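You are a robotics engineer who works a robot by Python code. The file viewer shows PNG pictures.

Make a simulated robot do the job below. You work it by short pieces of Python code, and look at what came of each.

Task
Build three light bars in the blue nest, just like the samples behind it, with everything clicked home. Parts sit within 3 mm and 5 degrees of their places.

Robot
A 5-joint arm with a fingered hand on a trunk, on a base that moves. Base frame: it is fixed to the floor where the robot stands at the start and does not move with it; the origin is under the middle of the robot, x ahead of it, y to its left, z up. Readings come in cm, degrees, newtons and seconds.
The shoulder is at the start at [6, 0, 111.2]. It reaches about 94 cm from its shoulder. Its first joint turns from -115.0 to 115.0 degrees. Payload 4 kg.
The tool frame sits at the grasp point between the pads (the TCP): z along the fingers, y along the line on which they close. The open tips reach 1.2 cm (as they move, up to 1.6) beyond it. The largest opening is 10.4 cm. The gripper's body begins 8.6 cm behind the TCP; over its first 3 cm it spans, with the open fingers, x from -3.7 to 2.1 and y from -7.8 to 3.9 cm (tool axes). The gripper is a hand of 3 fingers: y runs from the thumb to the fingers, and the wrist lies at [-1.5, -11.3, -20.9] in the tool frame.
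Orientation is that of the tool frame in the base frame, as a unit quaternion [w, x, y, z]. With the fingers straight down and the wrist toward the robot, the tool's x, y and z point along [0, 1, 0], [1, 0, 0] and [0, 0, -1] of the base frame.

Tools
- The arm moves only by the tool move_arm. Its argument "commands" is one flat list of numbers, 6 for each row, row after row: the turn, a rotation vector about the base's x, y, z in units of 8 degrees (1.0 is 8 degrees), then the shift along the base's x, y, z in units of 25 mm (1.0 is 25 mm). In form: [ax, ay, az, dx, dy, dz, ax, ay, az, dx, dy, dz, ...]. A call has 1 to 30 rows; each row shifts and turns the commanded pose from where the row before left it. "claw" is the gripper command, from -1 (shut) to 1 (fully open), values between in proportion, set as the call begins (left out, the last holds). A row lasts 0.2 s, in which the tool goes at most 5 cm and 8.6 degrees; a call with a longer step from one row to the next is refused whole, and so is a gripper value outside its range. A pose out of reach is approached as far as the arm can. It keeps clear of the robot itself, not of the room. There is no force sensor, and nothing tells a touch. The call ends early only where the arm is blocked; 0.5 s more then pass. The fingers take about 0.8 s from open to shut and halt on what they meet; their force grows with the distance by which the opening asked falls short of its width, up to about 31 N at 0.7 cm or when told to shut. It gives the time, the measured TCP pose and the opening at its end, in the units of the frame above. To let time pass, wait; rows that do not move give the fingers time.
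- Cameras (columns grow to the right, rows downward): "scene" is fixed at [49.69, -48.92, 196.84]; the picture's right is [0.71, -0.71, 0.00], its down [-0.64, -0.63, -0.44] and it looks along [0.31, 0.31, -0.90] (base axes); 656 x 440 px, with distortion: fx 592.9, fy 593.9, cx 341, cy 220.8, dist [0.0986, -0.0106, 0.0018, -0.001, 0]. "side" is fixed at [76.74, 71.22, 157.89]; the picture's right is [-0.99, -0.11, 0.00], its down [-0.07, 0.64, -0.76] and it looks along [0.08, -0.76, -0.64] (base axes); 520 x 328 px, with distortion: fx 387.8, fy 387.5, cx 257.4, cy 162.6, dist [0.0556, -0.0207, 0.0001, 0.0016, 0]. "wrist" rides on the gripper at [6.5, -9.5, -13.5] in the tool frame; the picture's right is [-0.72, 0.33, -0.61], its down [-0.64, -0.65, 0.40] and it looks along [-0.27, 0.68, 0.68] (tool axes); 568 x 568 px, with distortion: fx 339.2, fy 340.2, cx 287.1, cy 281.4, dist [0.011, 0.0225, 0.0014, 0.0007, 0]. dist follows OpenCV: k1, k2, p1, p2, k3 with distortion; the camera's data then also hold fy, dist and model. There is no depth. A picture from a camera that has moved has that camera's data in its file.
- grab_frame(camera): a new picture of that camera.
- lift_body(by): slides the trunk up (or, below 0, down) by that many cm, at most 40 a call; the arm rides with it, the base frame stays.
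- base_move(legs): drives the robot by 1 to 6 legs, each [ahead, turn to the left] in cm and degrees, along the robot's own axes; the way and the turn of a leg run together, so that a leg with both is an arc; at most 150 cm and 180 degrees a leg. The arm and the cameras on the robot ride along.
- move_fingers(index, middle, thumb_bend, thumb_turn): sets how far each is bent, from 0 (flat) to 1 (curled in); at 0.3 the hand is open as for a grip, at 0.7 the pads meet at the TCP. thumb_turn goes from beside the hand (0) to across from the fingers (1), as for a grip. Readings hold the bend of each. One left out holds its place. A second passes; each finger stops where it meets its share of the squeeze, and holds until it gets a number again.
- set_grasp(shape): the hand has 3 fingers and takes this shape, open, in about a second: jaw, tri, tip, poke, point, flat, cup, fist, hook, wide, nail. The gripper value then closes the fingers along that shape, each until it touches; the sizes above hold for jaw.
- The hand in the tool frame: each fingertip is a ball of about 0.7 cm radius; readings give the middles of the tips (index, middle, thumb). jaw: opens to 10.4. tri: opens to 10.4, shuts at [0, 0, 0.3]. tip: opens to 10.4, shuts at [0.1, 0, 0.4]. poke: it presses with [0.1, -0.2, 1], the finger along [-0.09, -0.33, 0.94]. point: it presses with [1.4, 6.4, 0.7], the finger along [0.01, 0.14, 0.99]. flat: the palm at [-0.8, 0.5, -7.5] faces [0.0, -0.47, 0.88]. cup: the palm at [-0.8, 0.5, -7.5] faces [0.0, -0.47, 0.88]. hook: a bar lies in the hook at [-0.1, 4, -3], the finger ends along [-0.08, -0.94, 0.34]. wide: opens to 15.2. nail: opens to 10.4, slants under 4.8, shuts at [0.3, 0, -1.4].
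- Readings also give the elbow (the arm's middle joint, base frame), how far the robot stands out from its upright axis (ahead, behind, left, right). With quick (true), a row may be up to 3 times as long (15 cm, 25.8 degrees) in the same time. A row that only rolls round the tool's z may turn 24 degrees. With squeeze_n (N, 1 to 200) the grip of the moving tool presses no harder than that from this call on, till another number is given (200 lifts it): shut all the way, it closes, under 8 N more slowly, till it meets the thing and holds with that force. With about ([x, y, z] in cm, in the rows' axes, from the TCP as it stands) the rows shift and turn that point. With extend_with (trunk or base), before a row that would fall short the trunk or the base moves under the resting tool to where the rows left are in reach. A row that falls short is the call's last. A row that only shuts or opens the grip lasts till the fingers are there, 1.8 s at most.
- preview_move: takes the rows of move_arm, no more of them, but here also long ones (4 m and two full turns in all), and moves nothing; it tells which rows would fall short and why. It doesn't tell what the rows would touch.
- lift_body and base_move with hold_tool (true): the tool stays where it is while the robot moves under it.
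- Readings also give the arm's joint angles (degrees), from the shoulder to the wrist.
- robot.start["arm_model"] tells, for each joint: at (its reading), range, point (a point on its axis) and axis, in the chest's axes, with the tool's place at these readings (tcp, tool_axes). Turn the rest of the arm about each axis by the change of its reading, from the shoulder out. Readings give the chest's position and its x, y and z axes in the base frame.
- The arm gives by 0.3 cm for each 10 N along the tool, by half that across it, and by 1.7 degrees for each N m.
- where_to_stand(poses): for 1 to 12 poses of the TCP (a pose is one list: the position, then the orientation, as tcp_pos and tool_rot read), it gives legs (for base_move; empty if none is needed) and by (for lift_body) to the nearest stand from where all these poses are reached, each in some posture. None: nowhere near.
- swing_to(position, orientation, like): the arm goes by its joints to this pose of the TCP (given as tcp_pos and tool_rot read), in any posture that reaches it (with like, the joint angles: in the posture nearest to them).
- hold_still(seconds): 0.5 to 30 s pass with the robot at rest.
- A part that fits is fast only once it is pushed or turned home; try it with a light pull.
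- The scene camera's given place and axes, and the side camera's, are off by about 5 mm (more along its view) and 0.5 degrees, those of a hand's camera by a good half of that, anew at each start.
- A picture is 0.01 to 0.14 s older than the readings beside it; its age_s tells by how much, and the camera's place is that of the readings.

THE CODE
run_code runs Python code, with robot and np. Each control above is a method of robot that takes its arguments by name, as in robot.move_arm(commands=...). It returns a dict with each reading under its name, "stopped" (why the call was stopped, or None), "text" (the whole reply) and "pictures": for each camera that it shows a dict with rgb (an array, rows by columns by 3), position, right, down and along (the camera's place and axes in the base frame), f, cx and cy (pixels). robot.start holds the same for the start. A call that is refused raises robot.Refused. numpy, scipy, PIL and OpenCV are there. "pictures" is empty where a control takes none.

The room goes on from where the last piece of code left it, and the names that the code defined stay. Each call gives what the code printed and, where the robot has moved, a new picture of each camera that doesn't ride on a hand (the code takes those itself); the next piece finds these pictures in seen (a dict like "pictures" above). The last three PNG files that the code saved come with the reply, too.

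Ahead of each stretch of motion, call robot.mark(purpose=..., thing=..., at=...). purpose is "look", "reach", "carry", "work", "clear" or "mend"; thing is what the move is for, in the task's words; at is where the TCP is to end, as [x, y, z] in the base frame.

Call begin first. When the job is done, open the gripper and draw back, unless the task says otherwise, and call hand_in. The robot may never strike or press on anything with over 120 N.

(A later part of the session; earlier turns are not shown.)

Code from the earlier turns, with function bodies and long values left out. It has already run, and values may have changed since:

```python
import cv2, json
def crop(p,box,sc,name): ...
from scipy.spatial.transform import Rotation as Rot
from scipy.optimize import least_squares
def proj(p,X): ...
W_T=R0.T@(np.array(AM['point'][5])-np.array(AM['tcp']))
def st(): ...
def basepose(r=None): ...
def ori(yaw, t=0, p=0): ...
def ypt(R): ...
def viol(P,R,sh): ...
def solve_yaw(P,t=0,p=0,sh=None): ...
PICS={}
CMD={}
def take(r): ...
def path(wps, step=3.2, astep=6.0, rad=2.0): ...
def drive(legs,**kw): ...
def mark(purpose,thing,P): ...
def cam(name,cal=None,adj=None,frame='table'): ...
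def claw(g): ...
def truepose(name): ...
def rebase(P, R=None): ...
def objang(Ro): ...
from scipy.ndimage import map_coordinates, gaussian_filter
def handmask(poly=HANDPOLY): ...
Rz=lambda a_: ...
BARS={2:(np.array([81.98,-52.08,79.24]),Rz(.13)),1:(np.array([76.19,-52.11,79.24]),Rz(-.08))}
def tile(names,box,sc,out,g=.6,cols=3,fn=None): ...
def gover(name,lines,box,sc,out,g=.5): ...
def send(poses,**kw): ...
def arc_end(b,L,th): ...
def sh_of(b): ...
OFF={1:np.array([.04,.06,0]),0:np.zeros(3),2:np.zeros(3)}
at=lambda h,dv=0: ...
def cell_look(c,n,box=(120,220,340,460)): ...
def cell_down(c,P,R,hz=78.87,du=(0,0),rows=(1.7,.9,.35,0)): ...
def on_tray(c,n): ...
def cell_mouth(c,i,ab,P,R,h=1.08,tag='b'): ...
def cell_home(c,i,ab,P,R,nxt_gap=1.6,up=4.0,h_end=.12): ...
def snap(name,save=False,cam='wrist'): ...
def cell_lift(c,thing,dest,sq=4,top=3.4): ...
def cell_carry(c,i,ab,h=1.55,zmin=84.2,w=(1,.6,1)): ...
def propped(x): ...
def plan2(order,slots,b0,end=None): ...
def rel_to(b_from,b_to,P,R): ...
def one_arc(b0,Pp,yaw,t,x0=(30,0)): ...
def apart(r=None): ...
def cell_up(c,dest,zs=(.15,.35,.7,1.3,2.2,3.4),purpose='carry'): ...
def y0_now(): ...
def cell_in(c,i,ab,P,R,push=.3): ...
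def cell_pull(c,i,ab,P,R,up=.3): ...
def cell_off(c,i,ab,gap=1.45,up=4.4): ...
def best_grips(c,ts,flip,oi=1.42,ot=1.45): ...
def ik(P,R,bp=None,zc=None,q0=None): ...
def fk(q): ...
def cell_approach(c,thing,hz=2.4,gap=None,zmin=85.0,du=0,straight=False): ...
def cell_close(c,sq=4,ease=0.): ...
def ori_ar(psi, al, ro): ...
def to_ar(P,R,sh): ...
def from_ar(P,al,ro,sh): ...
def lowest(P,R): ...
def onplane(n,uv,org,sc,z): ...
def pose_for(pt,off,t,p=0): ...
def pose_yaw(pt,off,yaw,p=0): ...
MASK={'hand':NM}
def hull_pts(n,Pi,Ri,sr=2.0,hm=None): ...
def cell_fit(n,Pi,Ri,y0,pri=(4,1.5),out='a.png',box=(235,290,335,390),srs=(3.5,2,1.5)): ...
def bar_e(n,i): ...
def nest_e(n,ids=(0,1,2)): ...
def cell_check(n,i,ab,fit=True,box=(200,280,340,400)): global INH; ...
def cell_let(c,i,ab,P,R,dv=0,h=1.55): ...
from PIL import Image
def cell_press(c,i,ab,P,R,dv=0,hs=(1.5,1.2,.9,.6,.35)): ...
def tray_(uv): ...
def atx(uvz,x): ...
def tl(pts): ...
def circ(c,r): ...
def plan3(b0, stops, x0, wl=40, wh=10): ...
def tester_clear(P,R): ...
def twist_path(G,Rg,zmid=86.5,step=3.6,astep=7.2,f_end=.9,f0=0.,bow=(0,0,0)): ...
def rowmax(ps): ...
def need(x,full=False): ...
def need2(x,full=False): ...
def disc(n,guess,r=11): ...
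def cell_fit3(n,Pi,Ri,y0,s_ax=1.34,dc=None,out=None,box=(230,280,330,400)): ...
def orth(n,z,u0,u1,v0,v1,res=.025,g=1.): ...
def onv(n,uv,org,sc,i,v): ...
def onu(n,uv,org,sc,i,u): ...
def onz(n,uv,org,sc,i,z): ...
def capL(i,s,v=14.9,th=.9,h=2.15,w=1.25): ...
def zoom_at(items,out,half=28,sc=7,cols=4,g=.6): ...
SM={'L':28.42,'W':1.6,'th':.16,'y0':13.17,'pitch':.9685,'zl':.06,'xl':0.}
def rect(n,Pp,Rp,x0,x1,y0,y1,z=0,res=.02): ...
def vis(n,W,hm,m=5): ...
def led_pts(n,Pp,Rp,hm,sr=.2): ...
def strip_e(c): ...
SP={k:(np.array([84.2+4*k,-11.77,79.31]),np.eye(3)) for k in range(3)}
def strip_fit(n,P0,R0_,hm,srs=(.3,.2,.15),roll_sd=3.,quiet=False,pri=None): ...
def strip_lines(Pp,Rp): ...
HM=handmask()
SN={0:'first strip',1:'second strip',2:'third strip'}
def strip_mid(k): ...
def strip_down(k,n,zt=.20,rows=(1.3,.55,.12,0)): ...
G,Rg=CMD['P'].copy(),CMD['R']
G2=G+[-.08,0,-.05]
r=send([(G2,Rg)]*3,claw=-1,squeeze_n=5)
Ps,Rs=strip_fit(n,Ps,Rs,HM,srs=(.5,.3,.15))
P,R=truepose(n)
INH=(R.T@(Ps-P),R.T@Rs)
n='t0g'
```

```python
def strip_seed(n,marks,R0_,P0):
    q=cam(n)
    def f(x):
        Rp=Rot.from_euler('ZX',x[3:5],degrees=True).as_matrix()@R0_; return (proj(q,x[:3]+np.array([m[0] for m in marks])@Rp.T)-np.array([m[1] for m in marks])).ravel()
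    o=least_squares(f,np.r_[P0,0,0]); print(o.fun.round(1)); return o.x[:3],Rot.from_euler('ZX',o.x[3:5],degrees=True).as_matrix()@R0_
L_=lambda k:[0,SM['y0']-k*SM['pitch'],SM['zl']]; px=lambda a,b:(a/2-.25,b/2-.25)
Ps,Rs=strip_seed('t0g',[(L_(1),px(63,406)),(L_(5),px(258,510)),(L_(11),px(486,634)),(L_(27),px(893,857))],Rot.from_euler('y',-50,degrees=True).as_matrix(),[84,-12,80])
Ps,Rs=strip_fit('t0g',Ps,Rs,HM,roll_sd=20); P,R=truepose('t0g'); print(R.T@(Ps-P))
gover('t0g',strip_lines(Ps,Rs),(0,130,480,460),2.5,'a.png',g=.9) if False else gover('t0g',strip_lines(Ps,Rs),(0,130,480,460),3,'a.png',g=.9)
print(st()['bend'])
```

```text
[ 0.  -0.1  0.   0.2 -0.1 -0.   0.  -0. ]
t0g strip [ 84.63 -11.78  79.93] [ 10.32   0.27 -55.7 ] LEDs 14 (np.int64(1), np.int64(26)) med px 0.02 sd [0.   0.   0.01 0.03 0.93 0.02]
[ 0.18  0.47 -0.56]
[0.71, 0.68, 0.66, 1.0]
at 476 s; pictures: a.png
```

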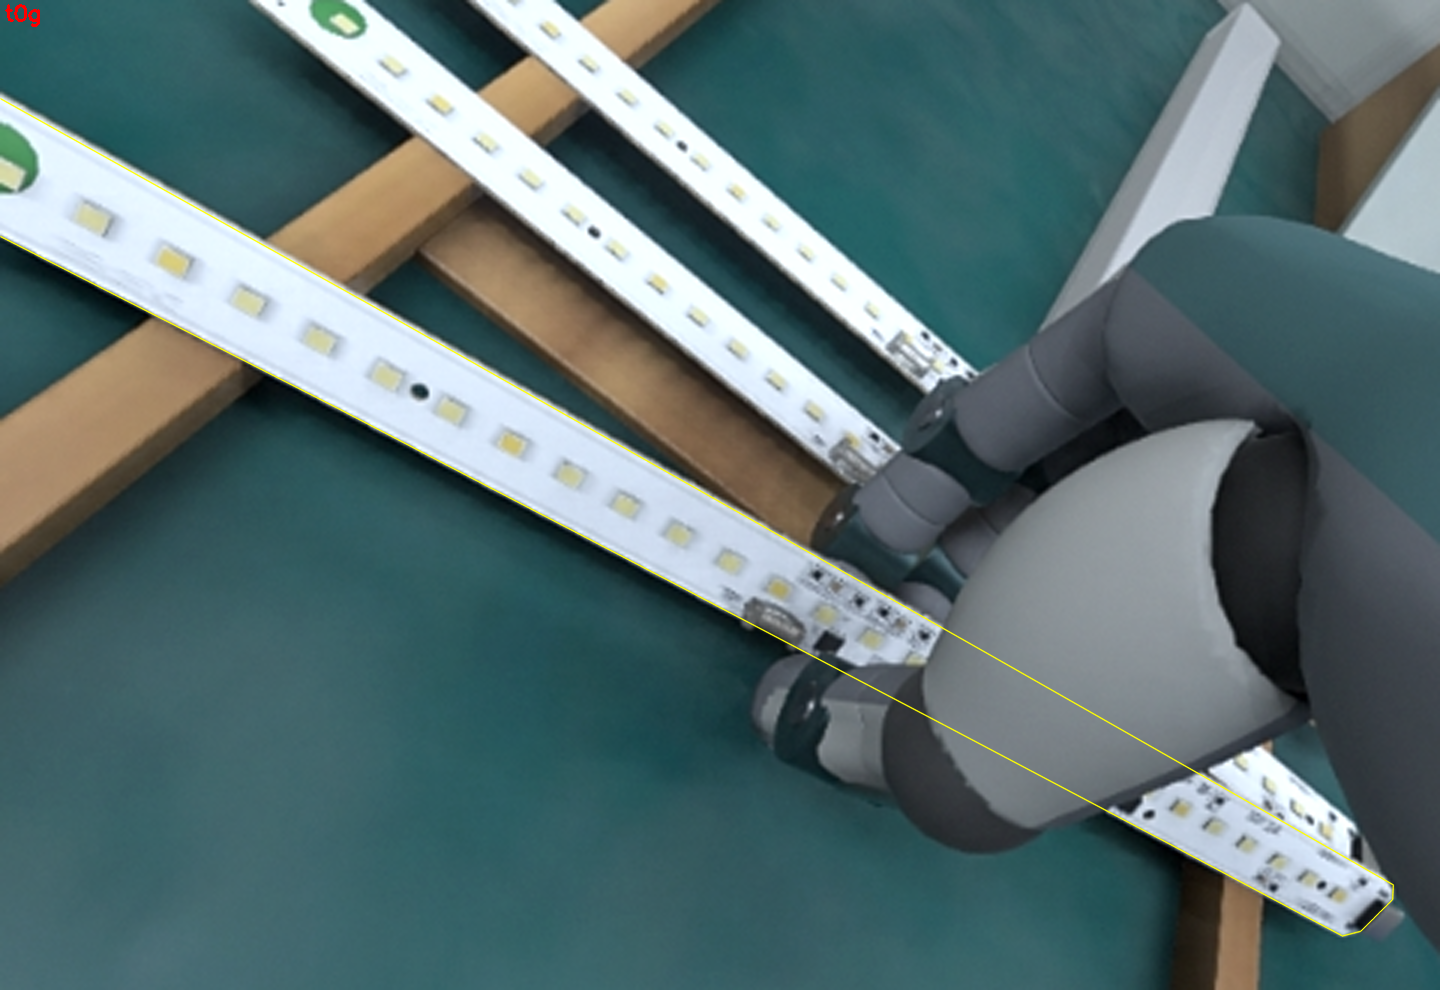

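```python
G,Rg=CMD['P'].copy(),CMD['R']; t_=ypt(Rg)[1]; mark('mend',SN[0],G+[-2.2,0,0]); at=lambda d:(G+d,ori(solve_yaw(G+d,t_),t_))
r=send([at([-.4,0,.2]),at([-1.3,0,.25]),at([-2.0,0,.15]),at([-2.2,0,.05])]); print(r['fingertips'])
r=send([at([-2.1,0,.1]),at([-1.8,0,.2]),at([-1.6,0,.3])],claw=claw(3.3),squeeze_n=3); print(r['fingertips']); n='t0h'; snap(n)
Image.fromarray(PICS[n]['rgb']).resize((1136,1136),Image.LANCZOS).save('a.png')
```

```text
t=477.0 P=[ 81.87 -11.87  79.41] ypt=[0.2 3.4 0.4] err=[-0.04 -0.1  -0.2 ] gap=0.0 base=[ 39.19 -22.64  65.47] zc=111.2 stop=None
[[0.63, 0.45, 0.41], [-1.18, 0.58, 0.39], [0.01, -0.79, 0.32]]
t=478.1 P=[ 82.7  -11.9   79.68] ypt=[0.2 3.4 0.4] err=[ 0.18 -0.13 -0.18] gap=2.93 base=[ 39.19 -22.65  65.47] zc=111.2 stop=None
[[0.56, 2.36, 0.38], [-1.22, 2.27, 0.42], [0.02, -2.41, 0.38]]
at 478 s; pictures: scene, side, a.png
```

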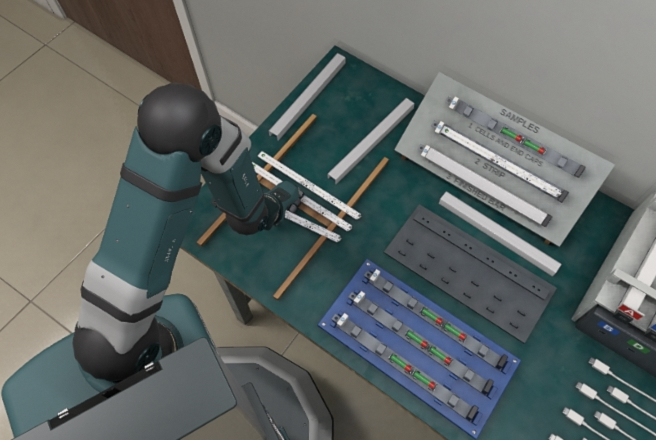

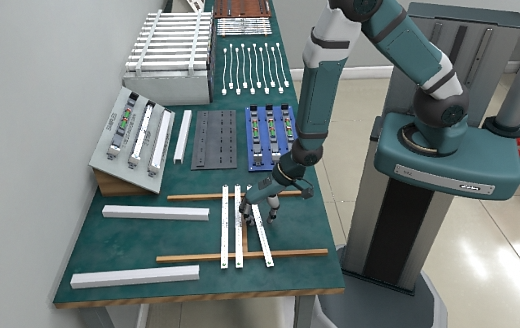

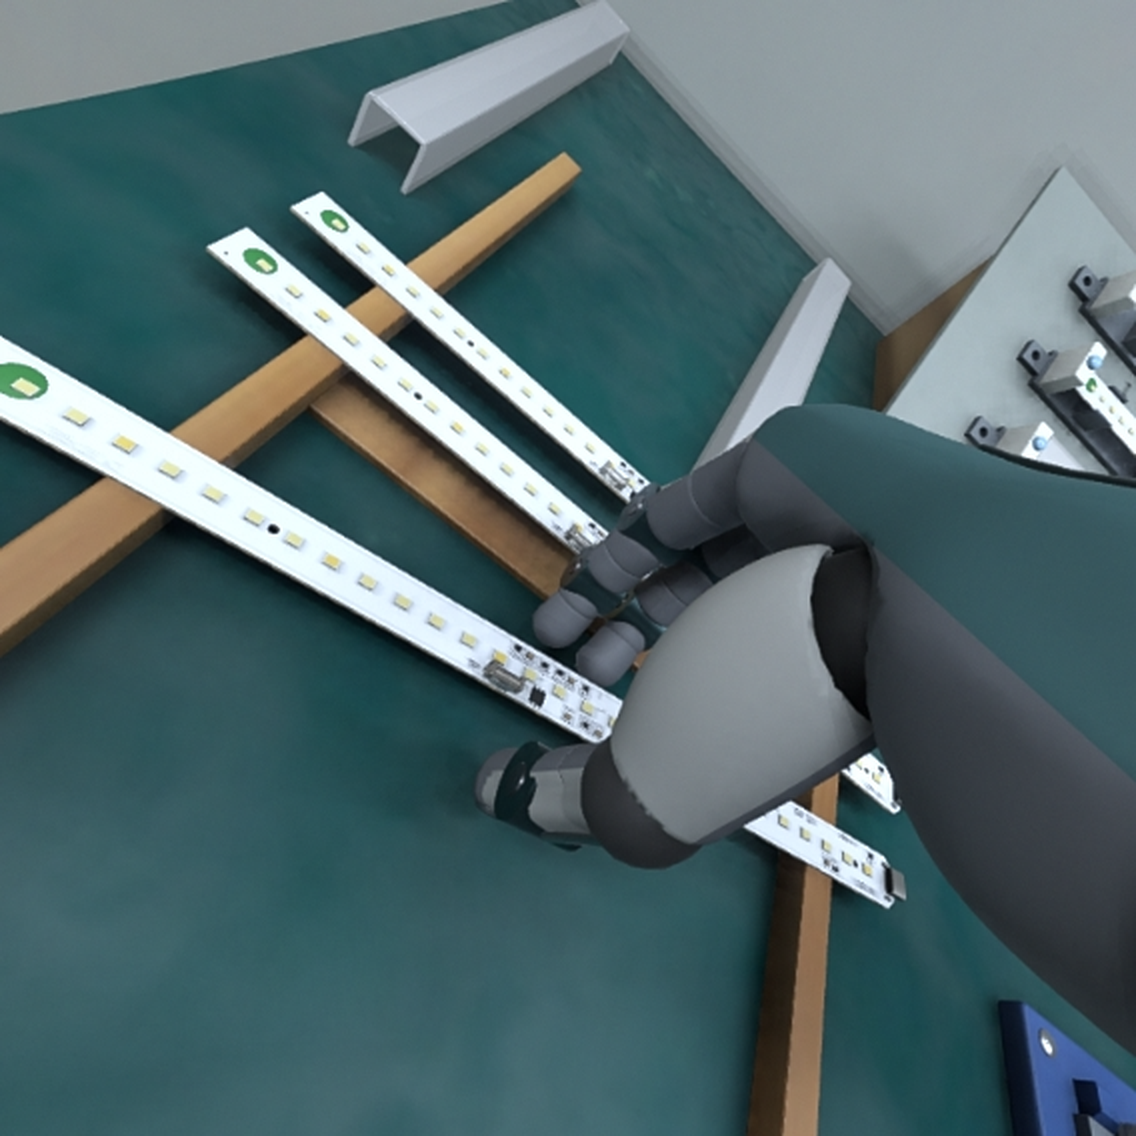

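```python
n='t0h'; Ps,Rs=strip_seed(n,[(L_(1),px(76,416)),(L_(5),px(254,517)),(L_(11),px(469,639)),(L_(27),px(867,869))],np.eye(3),[83,-12,79.3])
Ps,Rs=strip_fit(n,Ps,Rs,HM); SP[0]=(np.r_[Ps[:2],79.34],Rz(objang(Rs)[0])); yw=objang(Rs)[0]
NP2=np.array([.3,-.05,-.92])
G,Rg=pose_yaw(SP[0][0]+SP[0][1]@[0,-.1,0]+[0,0,4.2],NP2,yw); t_=ypt(Rg)[1]; print(G,t_)
mark('mend',SN[0],G-[0,0,4.2])
r=send(path([(CMD['P']+[0,0,1.4],3,0),(G,t_,0)],step=2.2,rad=1))
r=take(robot.set_grasp(shape='nail')); print(r['fingertips'])
r=send([(G+[0,0,z_],Rg) for z_ in (-.1,-.5,-1.1,-1.8,-2.2)],claw=claw(2.5),squeeze_n=5); print(r['fingertips']); n='t0i'; snap(n)
HN=cv2.dilate(MASK['hand'],np.ones((25,25),np.uint8))
Ps,Rs=strip_fit(n,*SP[0],HN); P,R=truepose(n); print('strip in tool',R.T@(Ps-P),ypt(R))
gover(n,strip_lines(Ps,Rs),(200,260,360,440),6,'a.png',g=.9)
```

```text
[-0.1  0.   0.2 -0.1 -0.1  0.1  0.  -0. ]
t0h strip [ 83.26 -11.67  79.36] [8.25 0.04 0.49] LEDs 15 (np.int64(1), np.int64(27)) med px 0.02 sd [0.   0.   0.01 0.03 0.78 0.02]
[ 83.37 -12.1   82.63] -2.275500515344159
t=479.1 P=[ 83.41 -12.16  82.59] ypt=[ 8.2 -2.4  0.1] err=[ 0.04 -0.06 -0.04] gap=3.31 base=[ 39.19 -22.64  65.47] zc=111.2 stop=None
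[[0.02, 5.73, 0.19], [-0.87, -0.38, -4.26], [0.01, -5.86, 0.22]]
t=481.6 P=[ 83.41 -12.06  80.41] ypt=[ 8.2 -2.2  0.1] err=[ 0.04  0.03 -0.02] gap=3.24 base=[ 39.18 -22.65  65.47] zc=111.2 stop=None
[[0.2, 2.23, -1.3], [-0.88, -0.4, -4.73], [0.28, -2.38, -1.55]]
t0i strip [ 83.17 -11.56  79.27] [8.23 0.11 0.25] LEDs 14 (np.int64(1), np.int64(27)) med px 0.02 sd [0.   0.   0.01 0.03 0.77 0.02]
strip in tool [ 0.6  -0.19  1.03] [ 8.17 -2.22  0.06]
at 482 s; pictures: scene, side, a.png
```

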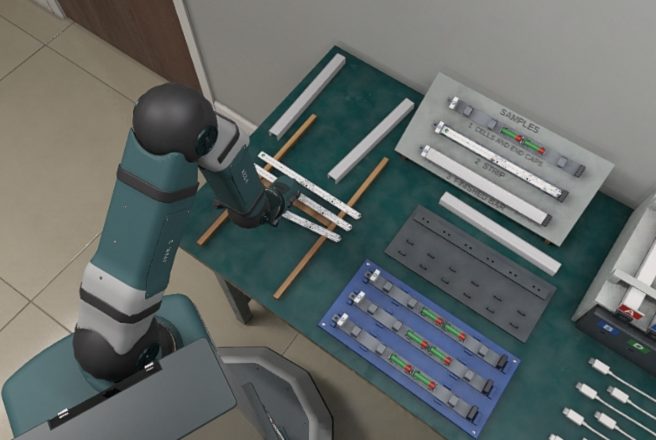

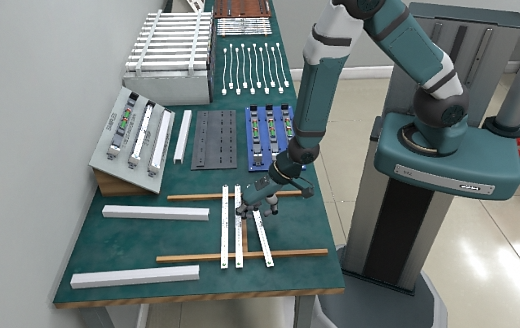

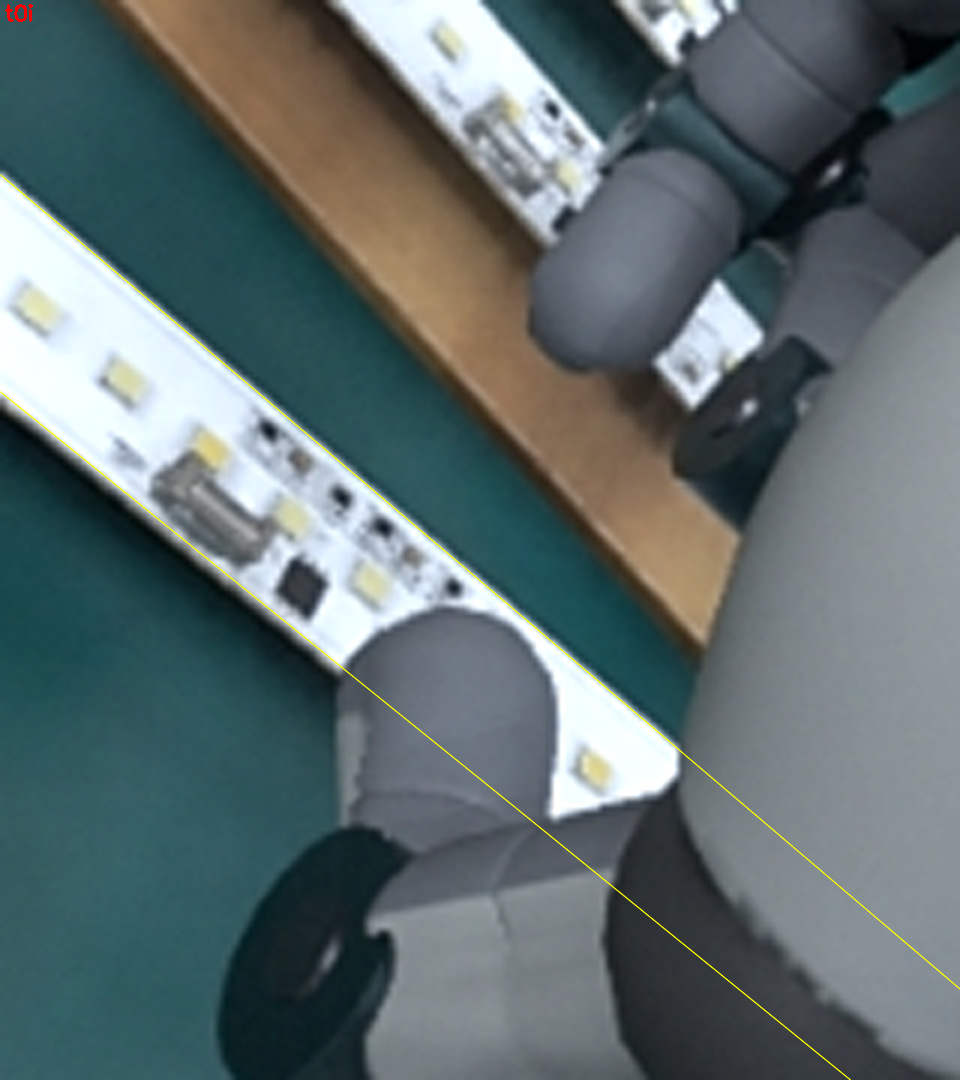

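```python
def strip_down(k,n,tag='b',pt=(.42,-.05,-.92),rows=(1.2,.5,.1,0)):
    Ps,Rs=strip_fit(n,*SP[k],HN,quiet=True); P,R=truepose(n); rebase(P,R)
    G,Rg=pose_yaw(Ps,np.array(pt),objang(Rs)[0]); t_=ypt(Rg)[1]
    r=send([(G+[0,0,z_],ori(solve_yaw(G+[0,0,z_],t_),t_)) for z_ in rows]); n='t%d%s'%(k,tag); snap(n)
    Ps,Rs=strip_fit(n,Ps,Rs,HN); P,R=truepose(n); print('strip in tool',R.T@(Ps-P),r['fingertips']); gover(n,strip_lines(Ps,Rs),(220,270,350,420),7,'a.png',g=.9); return Ps,Rs
Ps,Rs=strip_down(0,'t0i','j')
```

```text
t=482.9 P=[ 83.2  -12.    78.54] ypt=[ 8.2 -2.1  0. ] err=[-0.09  0.    0.18] gap=2.61 base=[ 39.19 -22.64  65.47] zc=111.2 stop=None
t0j strip [ 83.18 -11.63  79.4 ] [8.12 0.04 0.46] LEDs 11 (np.int64(1), np.int64(11)) med px 0.02 sd [0.02 0.   0.02 0.16 0.7  0.12]
strip in tool [ 0.38  0.04 -0.89] [[0.16, 2.02, -1.38], [-0.88, -0.4, -4.73], [0.23, -2.13, -1.48]]
at 483 s; pictures: scene, side, a.png
```

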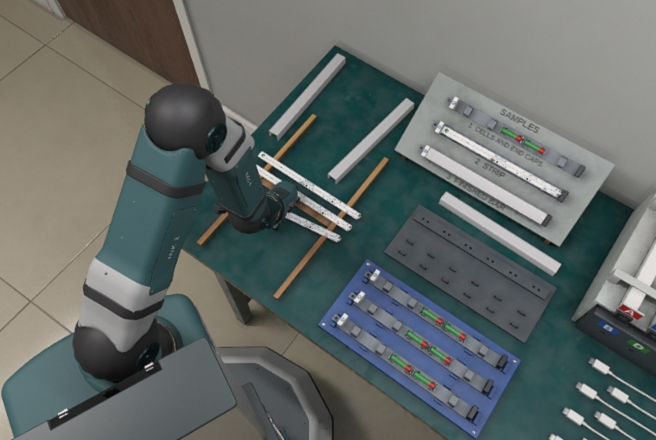

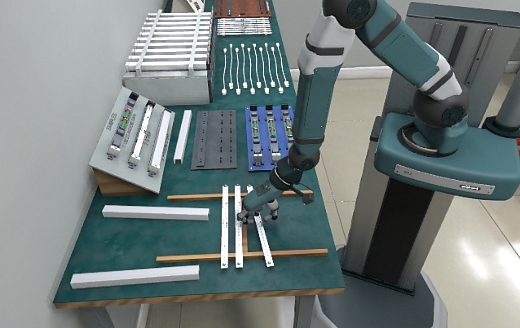

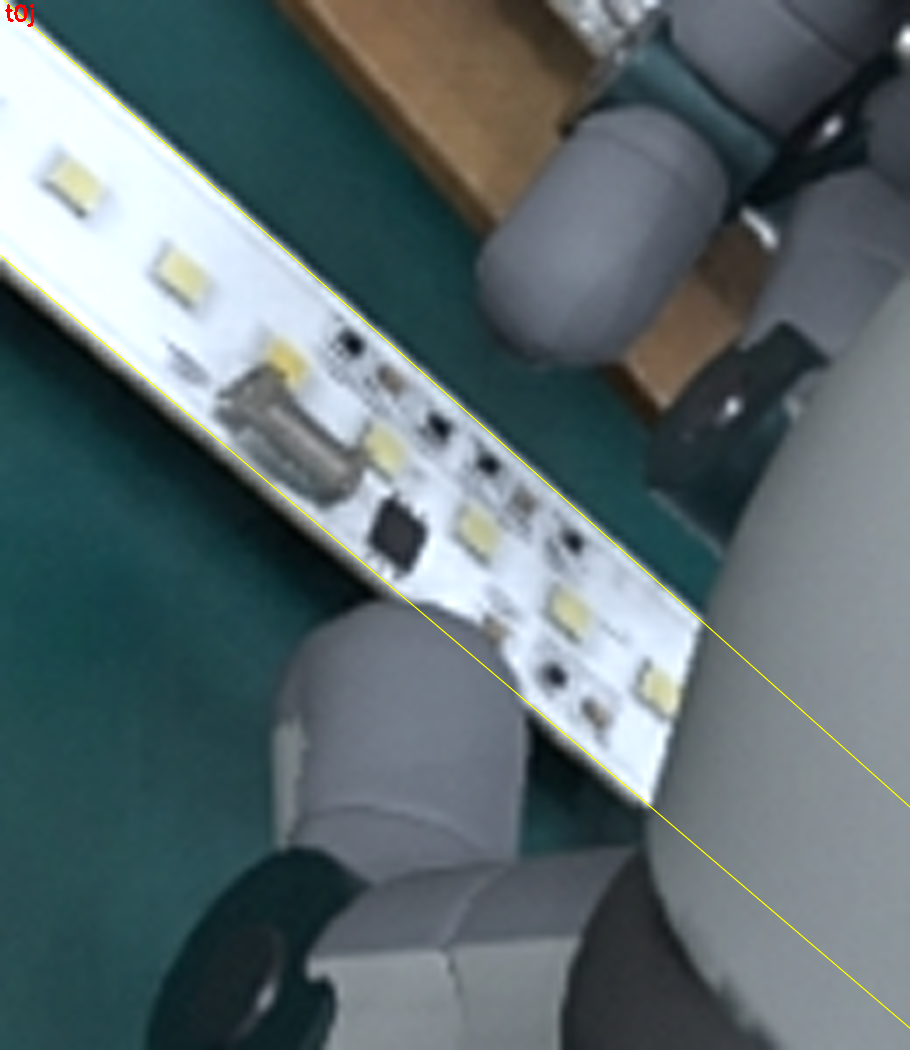

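```python
G,Rg=CMD['P'].copy(),CMD['R']
r=send([(G,Rg)]*3,claw=-1,squeeze_n=4); n='t0k'; snap(n)
Ps,Rs=strip_fit(n,Ps,Rs,HN,srs=(.5,.3,.15),roll_sd=10); P,R=truepose(n); INH=(R.T@(Ps-P),R.T@Rs); print('strip in tool',INH[0],r['fingertips'],apart())
gover(n,strip_lines(Ps,Rs),(220,270,350,420),7,'a.png',g=.9); gover(n,strip_lines(Ps,Rs),(0,0,568,568),2,'b.png',g=.9)
```

```text
t=484.9 P=[ 83.11 -12.04  78.53] ypt=[ 8.2 -2.1  0. ] err=[-0.17 -0.04  0.17] gap=0.92 base=[ 39.17 -22.65  65.47] zc=111.21 stop=None
t0k strip [ 82.92 -11.61  79.33] [8.01 0.14 0.55] LEDs 14 (np.int64(1), np.int64(27)) med px 0.03 sd [0.   0.   0.   0.03 0.7  0.02]
strip in tool [ 0.44 -0.21 -0.8 ] [[0.45, 1.01, -1.24], [-0.9, -0.3, -5.25], [0.25, -1.66, -1.44]] 2.67
at 485 s; pictures: scene, side, a.png, b.png
```

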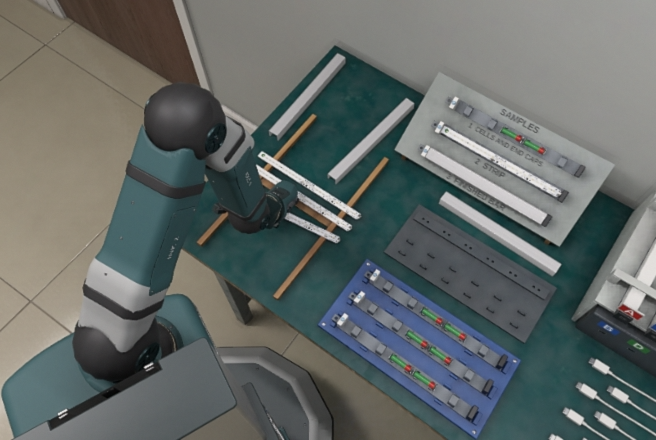

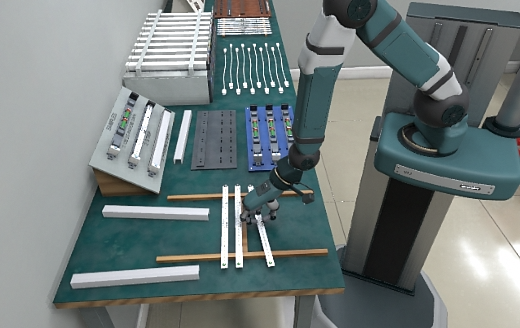

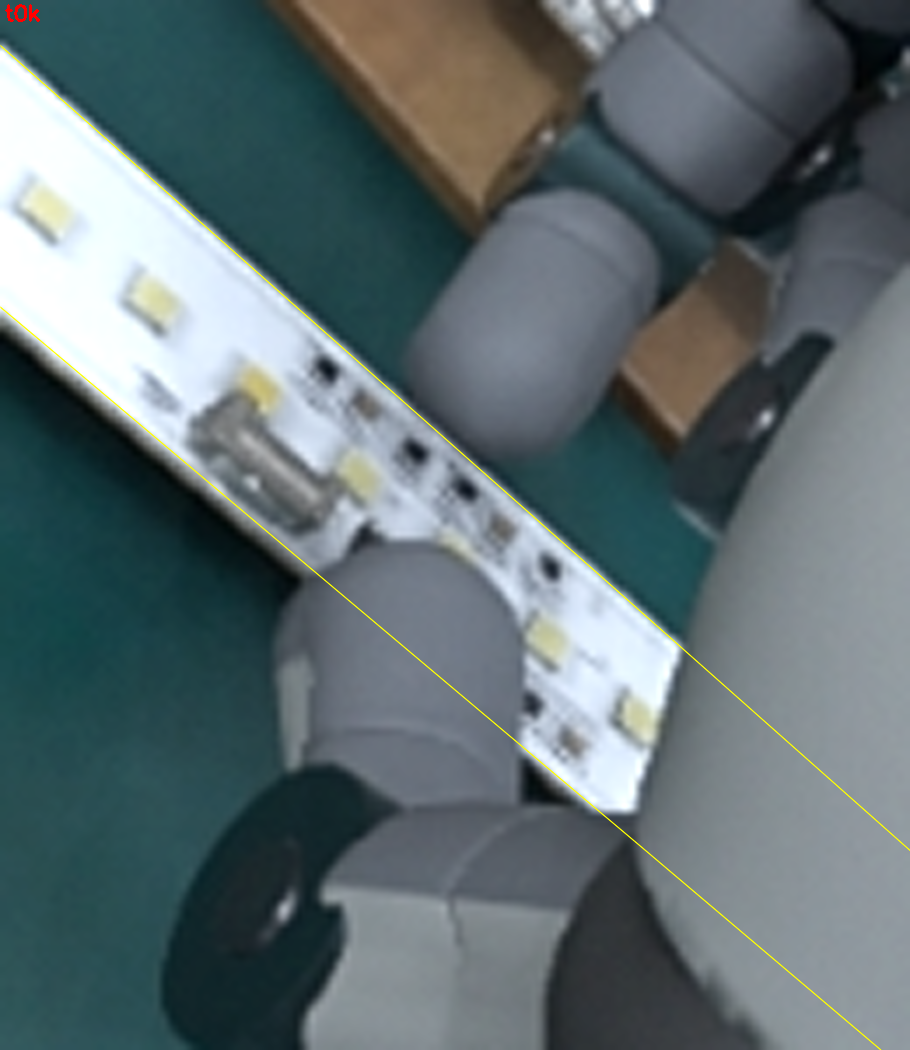

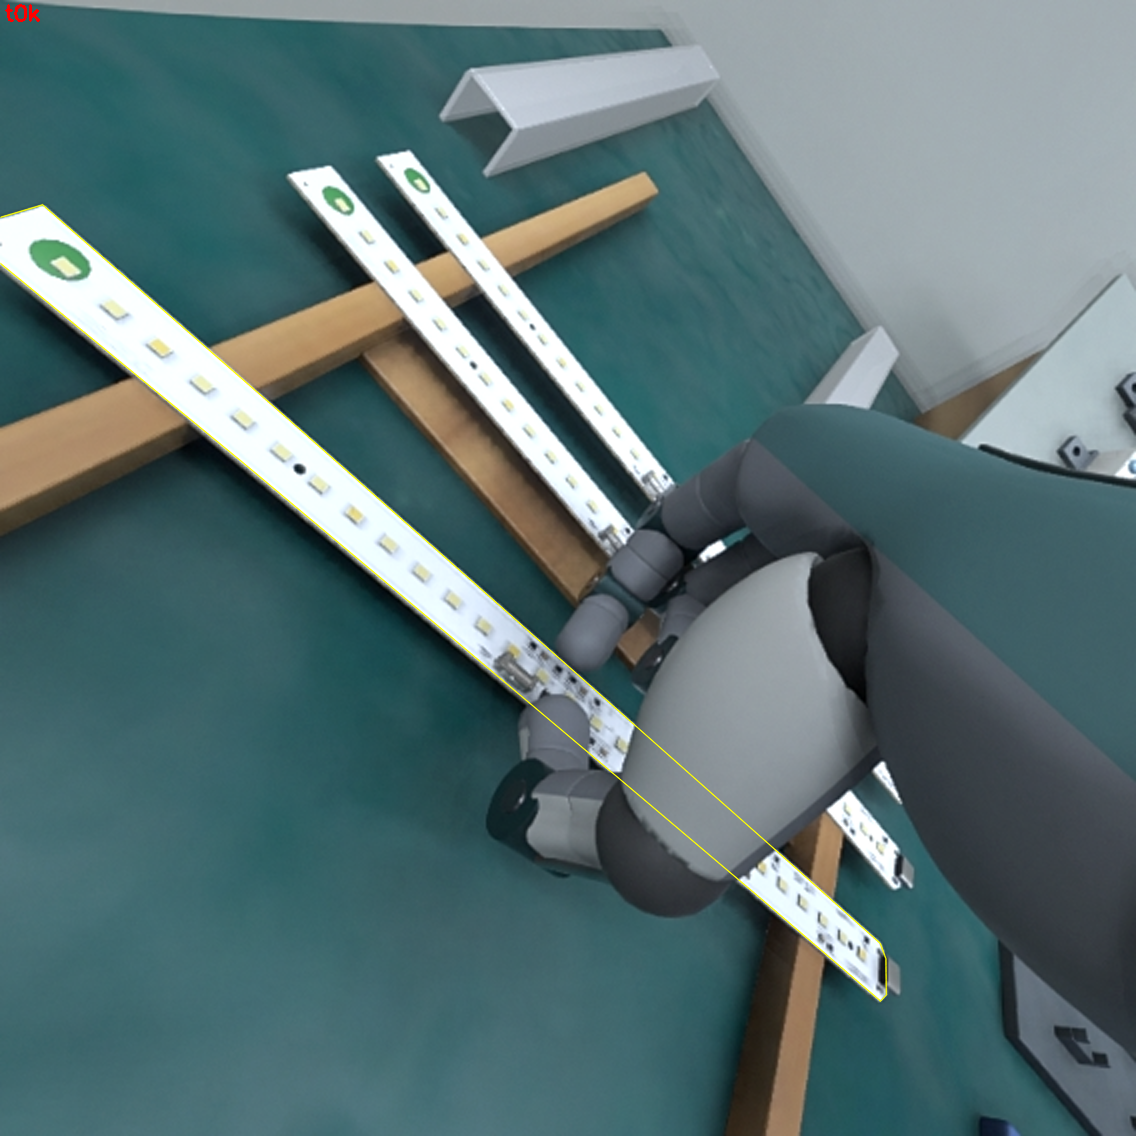

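```python
HN=handmask([[568,238],[500,220],[430,201],[385,200],[368,218],[330,244],[296,283],[273,312],[276,334],[298,340],[318,326],[316,350],[308,380],[298,360],[290,345],[266,344],[256,362],[256,382],[240,400],[243,422],[278,440],[300,441],[315,457],[345,461],[366,444],[436,384],[452,432],[490,480],[568,535]])
mark('carry',SN[0],BARS[2][0]+[0,0,.5])
r=send([(G+[0,0,z_],Rg) for z_ in (.25,.6,1.1,1.6)]); n='t0l'; snap(n); P,R=truepose(n)
Ps,Rs=strip_fit(n,P+R@INH[0],R@INH[1],HN,srs=(.5,.3,.15),roll_sd=10); print('strip in tool',R.T@(Ps-P),r['fingertips'],apart())
gover(n,strip_lines(Ps,Rs),(0,0,568,568),2,'b.png',g=.9)
```

```text
t=486.0 P=[ 83.07 -12.05  80.1 ] ypt=[ 8.3 -2.2  0.1] err=[-0.22 -0.05  0.14] gap=0.88 base=[ 39.17 -22.65  65.47] zc=111.2 stop=None
t0l strip [ 83.03 -11.6   80.3 ] [ 7.81 -2.52 -5.1 ] LEDs 12 (np.int64(1), np.int64(26)) med px 0.12 sd [0.01 0.01 0.01 0.05 1.41 0.06]
strip in tool [ 0.48 -0.08 -0.28] [[0.45, 1.01, -1.24], [-0.94, -0.36, -5.36], [0.25, -1.66, -1.44]] 2.67
at 486 s; pictures: scene, side, b.png
```

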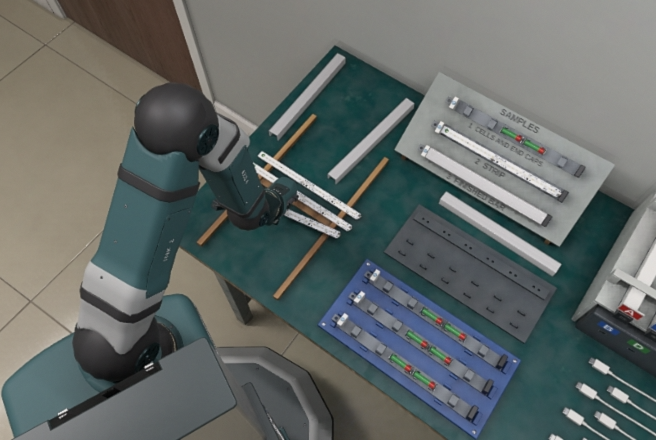

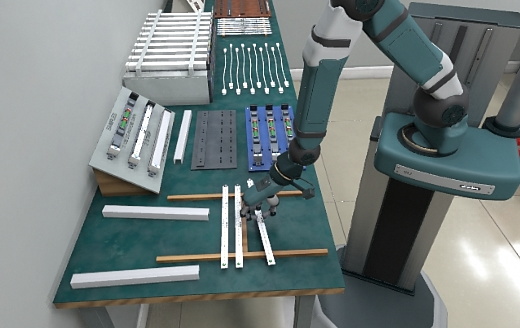

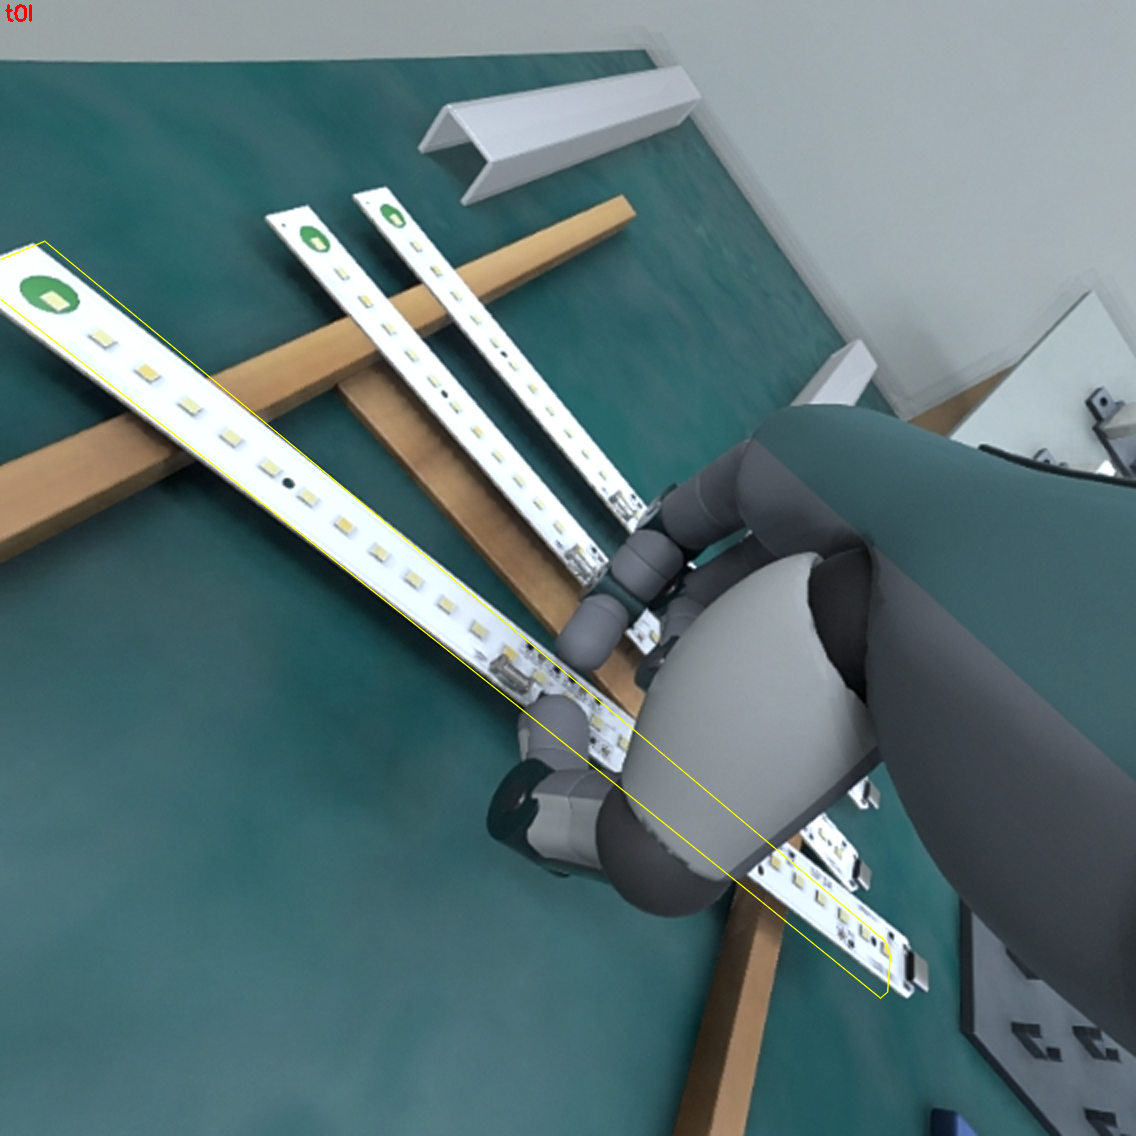

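```python
def strip_score(n,Pp,Rp,hm):
    q=cam(n); ks=np.array([k for k in range(1,28) if k not in (12,13)]); y=SM['y0']-ks*SM['pitch']; im=q.setdefault('_y',None)
    rgb=PICS[n]['rgb'].astype(float); key=(n,id(PICS[n]['rgb']))
    if _YI.get('k')!=key: _YI['k']=key; _YI['y']=gaussian_filter(np.clip((.5*(rgb[...,0]+rgb[...,1])-rgb[...,2])/255+.05,-.05,.3)*(rgb[...,2]>70)*(rgb[...,1]>130),1.5)*(hm==0); _YI['w']=gaussian_filter((rgb.min(2)>150)*1.,1.)*(hm==0)
    f=lambda I,x,y,z:map_coordinates(I,proj(q,Pp+np.c_[0*y+x,y,0*y+z]@Rp.T)[:,::-1].T,order=1)
    return f(_YI['y'],0,y,.06).sum()*8-f(_YI['y'],0,y+.48,.06).sum()*4+.3*(f(_YI['w'],.62,y,0).sum()+f(_YI['w'],-.62,y,0).sum())
_YI={}
def strip_inhand(n,hm=None,wide=True):
    global INH
    hm=HN if hm is None else hm; P,R=truepose(n); P0,R0_=P+R@INH[0],R@INH[1]; C=[]
    for a in np.arange(-8,8.1,.5) if wide else np.arange(-2,2.1,.5):
        for b in np.arange(-5,5.1,.5) if wide else np.arange(-2,2.1,.5):
            Rr=R0_@Rot.from_euler('zx',[b,a],degrees=True).as_matrix(); C.append((strip_score(n,P0,Rr,hm),a,b,Rr))
    C.sort(key=lambda c:-c[0]); Ps,Rs=strip_fit(n,P0,C[0][3],hm,srs=(.3,.2,.15),roll_sd=6)
    INH=(R.T@(Ps-P),R.T@Rs); print('in tool',INH[0],'tool',ypt(R),'apart',apart()); return Ps,Rs
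Ps,Rs=strip_inhand('t0l'); gover('t0l',strip_lines(Ps,Rs),(0,0,568,568),2,'b.png',g=.9)
print('green end z',(Ps+Rs@[0,14.2,0])[2],'at rail',(Ps+Rs@[0,9.5,-.16])[2])
```

```text
t0l strip [ 82.9  -11.63  80.77] [ 8.57 -3.65 -0.51] LEDs 16 (np.int64(1), np.int64(27)) med px 0.03 sd [0.   0.   0.   0.03 0.65 0.02]
in tool [ 0.44 -0.22 -0.75] tool [ 8.18 -2.24  0.02] apart 2.67
green end z 79.86415509487377 at rail 80.00400948515714
at 486 s; pictures: b.png
```

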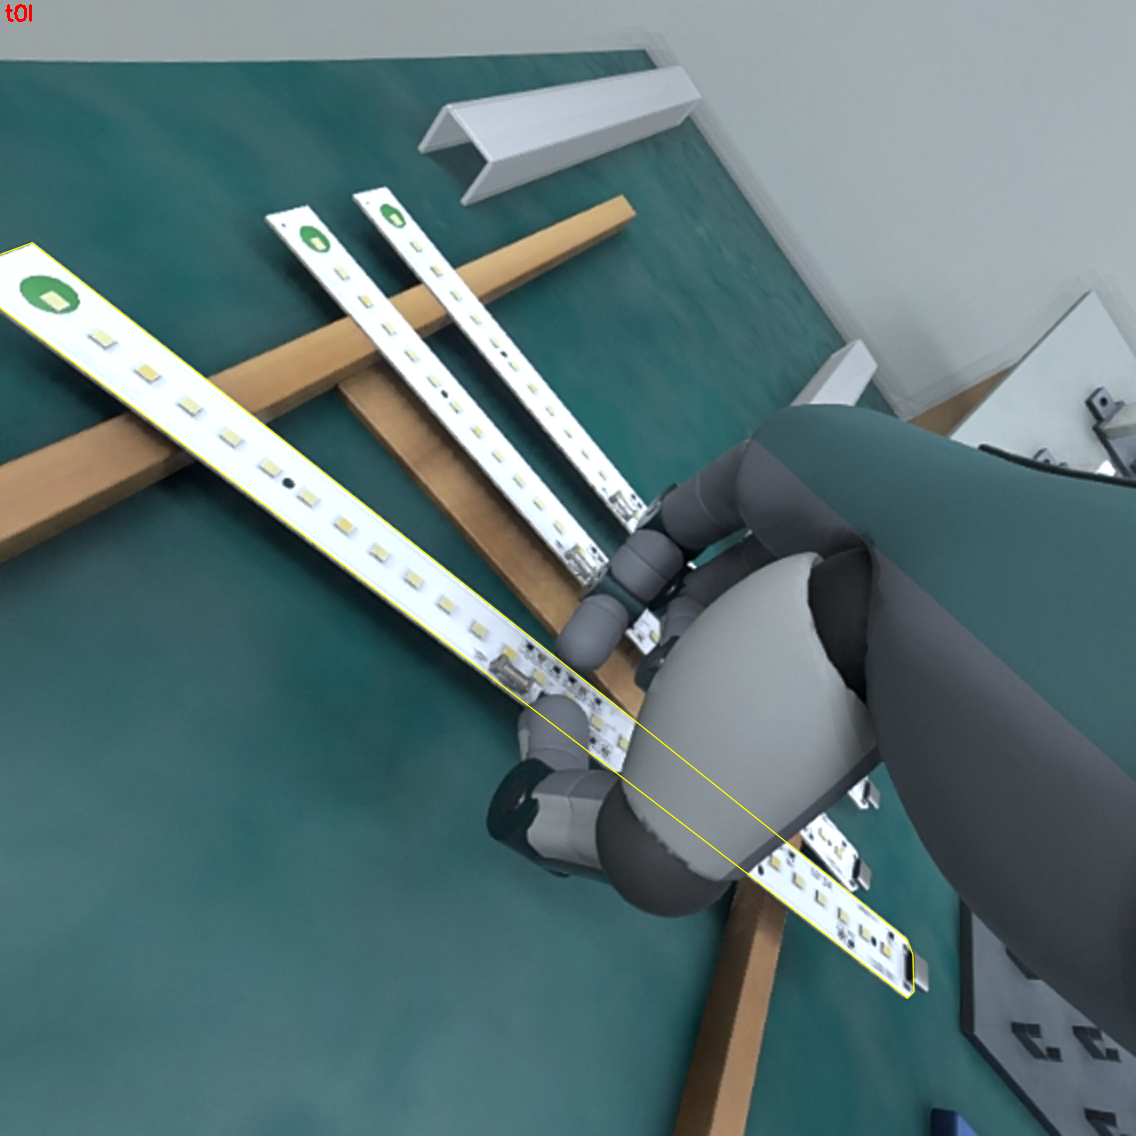

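```python
def sseat(i,h=0,dv=.08): return BARS[i][0]+OFF[i]*[1,0,0]+BARS[i][1]@np.array([0,dv,1.15+.16+h])
def stand_for(b0,i,x0=(-40,20),hgoal=90,pitch=0.,wh=5):
    Rg=BARS[i][1]@Rot.from_euler('x',pitch,degrees=True).as_matrix()@INH[1].T; G=sseat(i)-Rg@INH[0]
    def f(x):
        b=arc_end(b0,*x); s_=sh_of(b); w=G+Rg@W_T-s_; return [viol(G,Rg,s_)*300,(b[2]-hgoal)/wh,max(0,30-np.hypot(*w[:2])),max(0,b[0]-40.5)*3]
    o=least_squares(f,x0); print('leg',o.x,'to',arc_end(b0,*o.x),o.fun,'tool',ypt(Rg)); return o.x
G=CMD['P']+[0,0,3.5]; ps=path([(G,1.4,0)],step=1.3); r=send(ps); n='t0m'; snap(n); Ps,Rs=strip_inhand(n)
leg=stand_for(basepose(),2)
```

```text
t=487.2 P=[ 83.23 -12.12  83.64] ypt=[3.3 1.1 0.3] err=[-0.06 -0.12  0.18] gap=0.88 base=[ 39.18 -22.65  65.47] zc=111.2 stop=None
t0m strip [ 82.99 -11.65  84.34] [ 3.63 -2.41 -0.39] LEDs 16 (np.int64(1), np.int64(27)) med px 0.03 sd [0.   0.   0.   0.03 0.67 0.02]
in tool [ 0.45 -0.22 -0.74] tool [3.26 1.1  0.19] apart 2.67
leg [-42.87  24.53] to [ 30.14 -64.22  90.  ] [0. 0. 0. 0.] tool [-0.37  3.5   0.59]
at 487 s; pictures: scene, side
```

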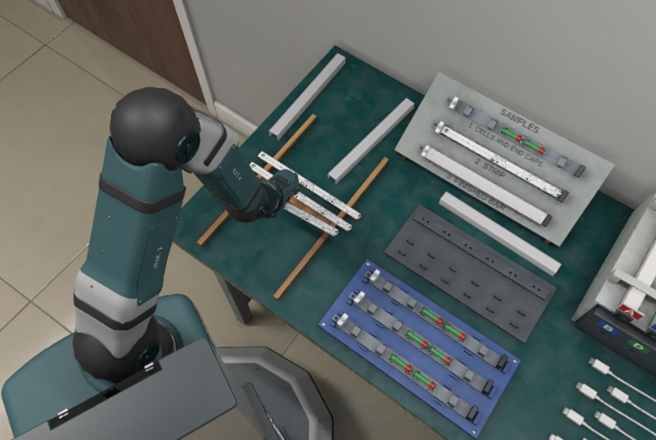

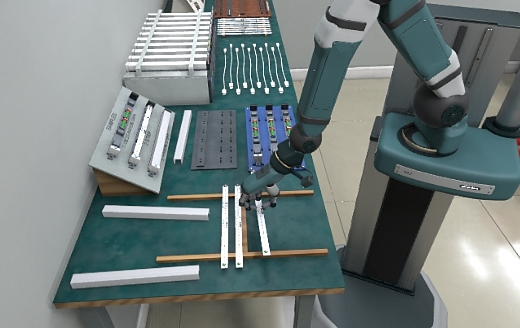

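```python
r=take(robot.hold_still(seconds=.6)); n='t0n'; snap(n); Ps,Rs=strip_inhand(n); print(r['clock'],r['fingertips'])
tile(['t0k','t0l','t0m','t0n'],(255,300,325,370),9,'a.png',cols=2,g=.8)
```

```text
t0n strip [ 82.99 -11.65  84.33] [ 3.65 -2.44 -0.46] LEDs 16 (np.int64(1), np.int64(27)) med px 0.03 sd [0.   0.   0.   0.03 0.67 0.02]
in tool [ 0.45 -0.22 -0.73] tool [3.28 1.08 0.19] apart 2.67
487.8 [[0.45, 1.01, -1.24], [-0.94, -0.36, -5.36], [0.25, -1.66, -1.44]]
at 488 s; pictures: scene, side, a.png
```

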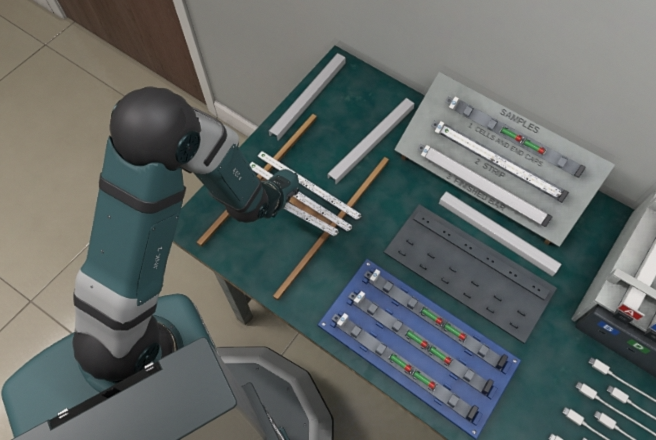

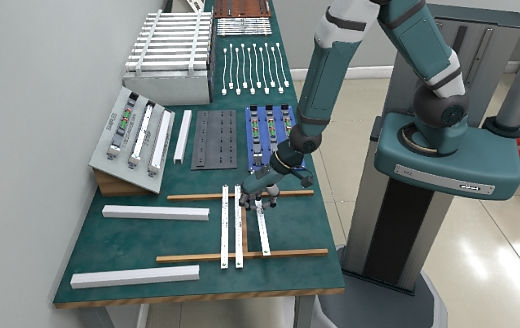

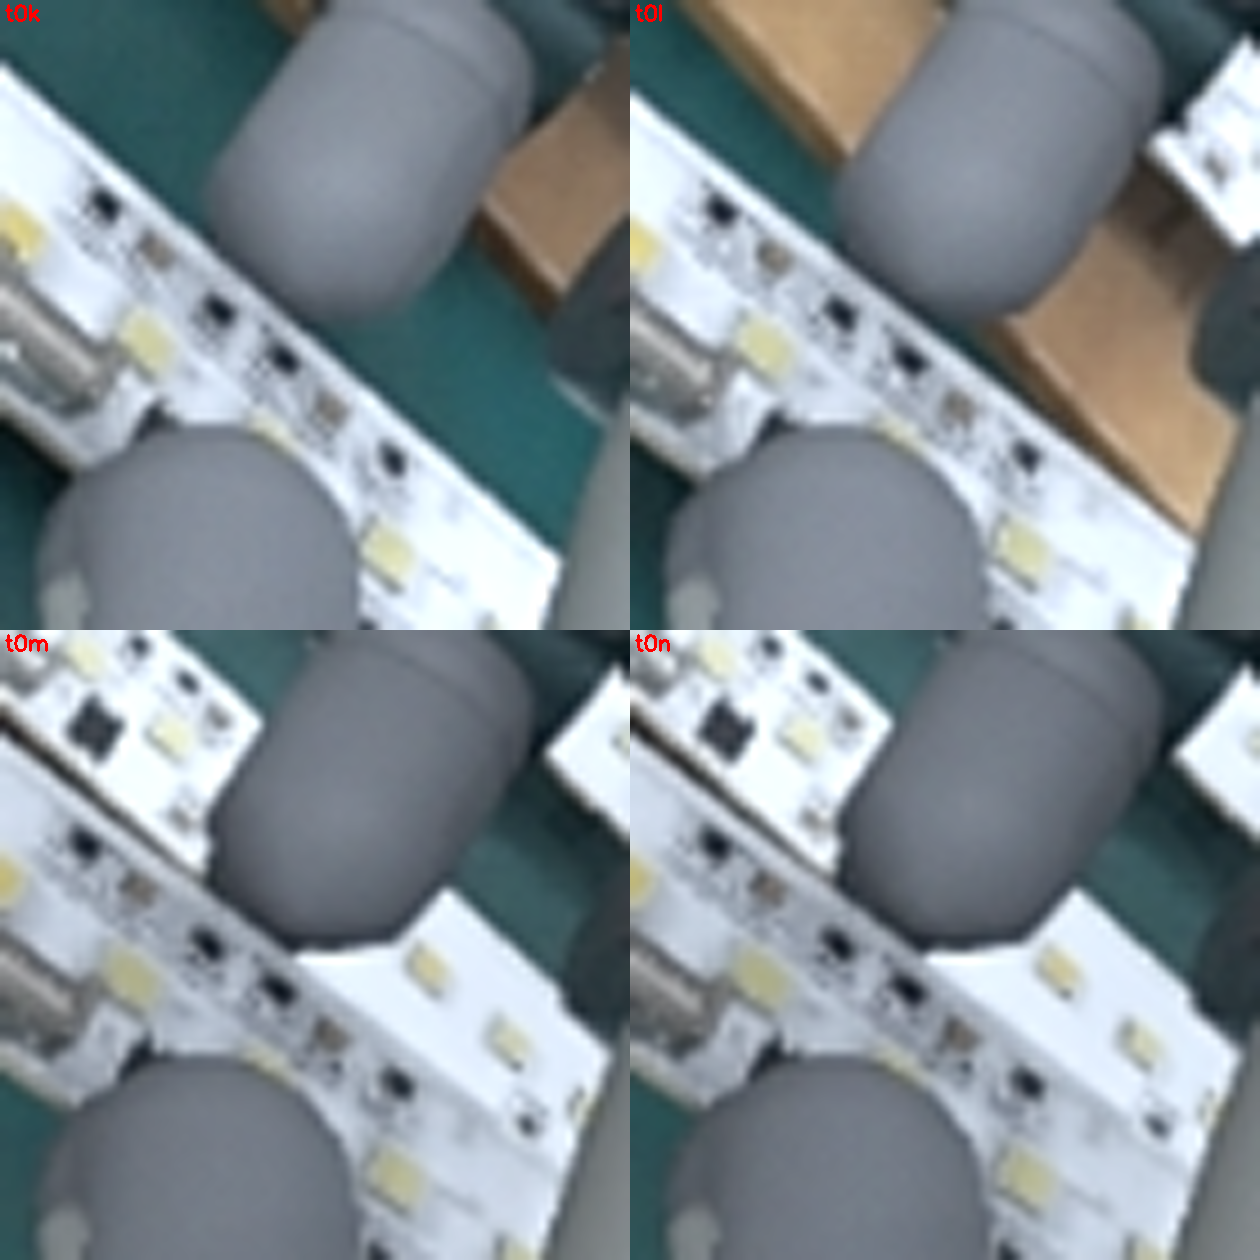

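```python
r=drive([leg]); n='t0o'; snap(n); print(r['fingertips']); Ps,Rs=strip_inhand(n)
gover(n,strip_lines(Ps,Rs),(0,0,568,568),2,'b.png',g=.9)
```

```text
t=490.6 P=[ 65.81 -36.34  83.41] ypt=[27.3  1.2  0.2] err=[0. 0. 0.] gap=0.88 base=[ 30.04 -64.12  89.43] zc=111.12 stop=None
[[0.45, 1.01, -1.24], [-0.94, -0.36, -5.36], [0.25, -1.66, -1.44]]
t0o strip [ 65.46 -36.03  84.21] [27.66 -2.56 -0.2 ] LEDs 16 (np.int64(1), np.int64(27)) med px 0.03 sd [0.   0.   0.   0.03 0.66 0.02]
in tool [ 0.45 -0.21 -0.74] tool [27.29  1.18  0.11] apart 2.67
at 491 s; pictures: scene, side, b.png
```

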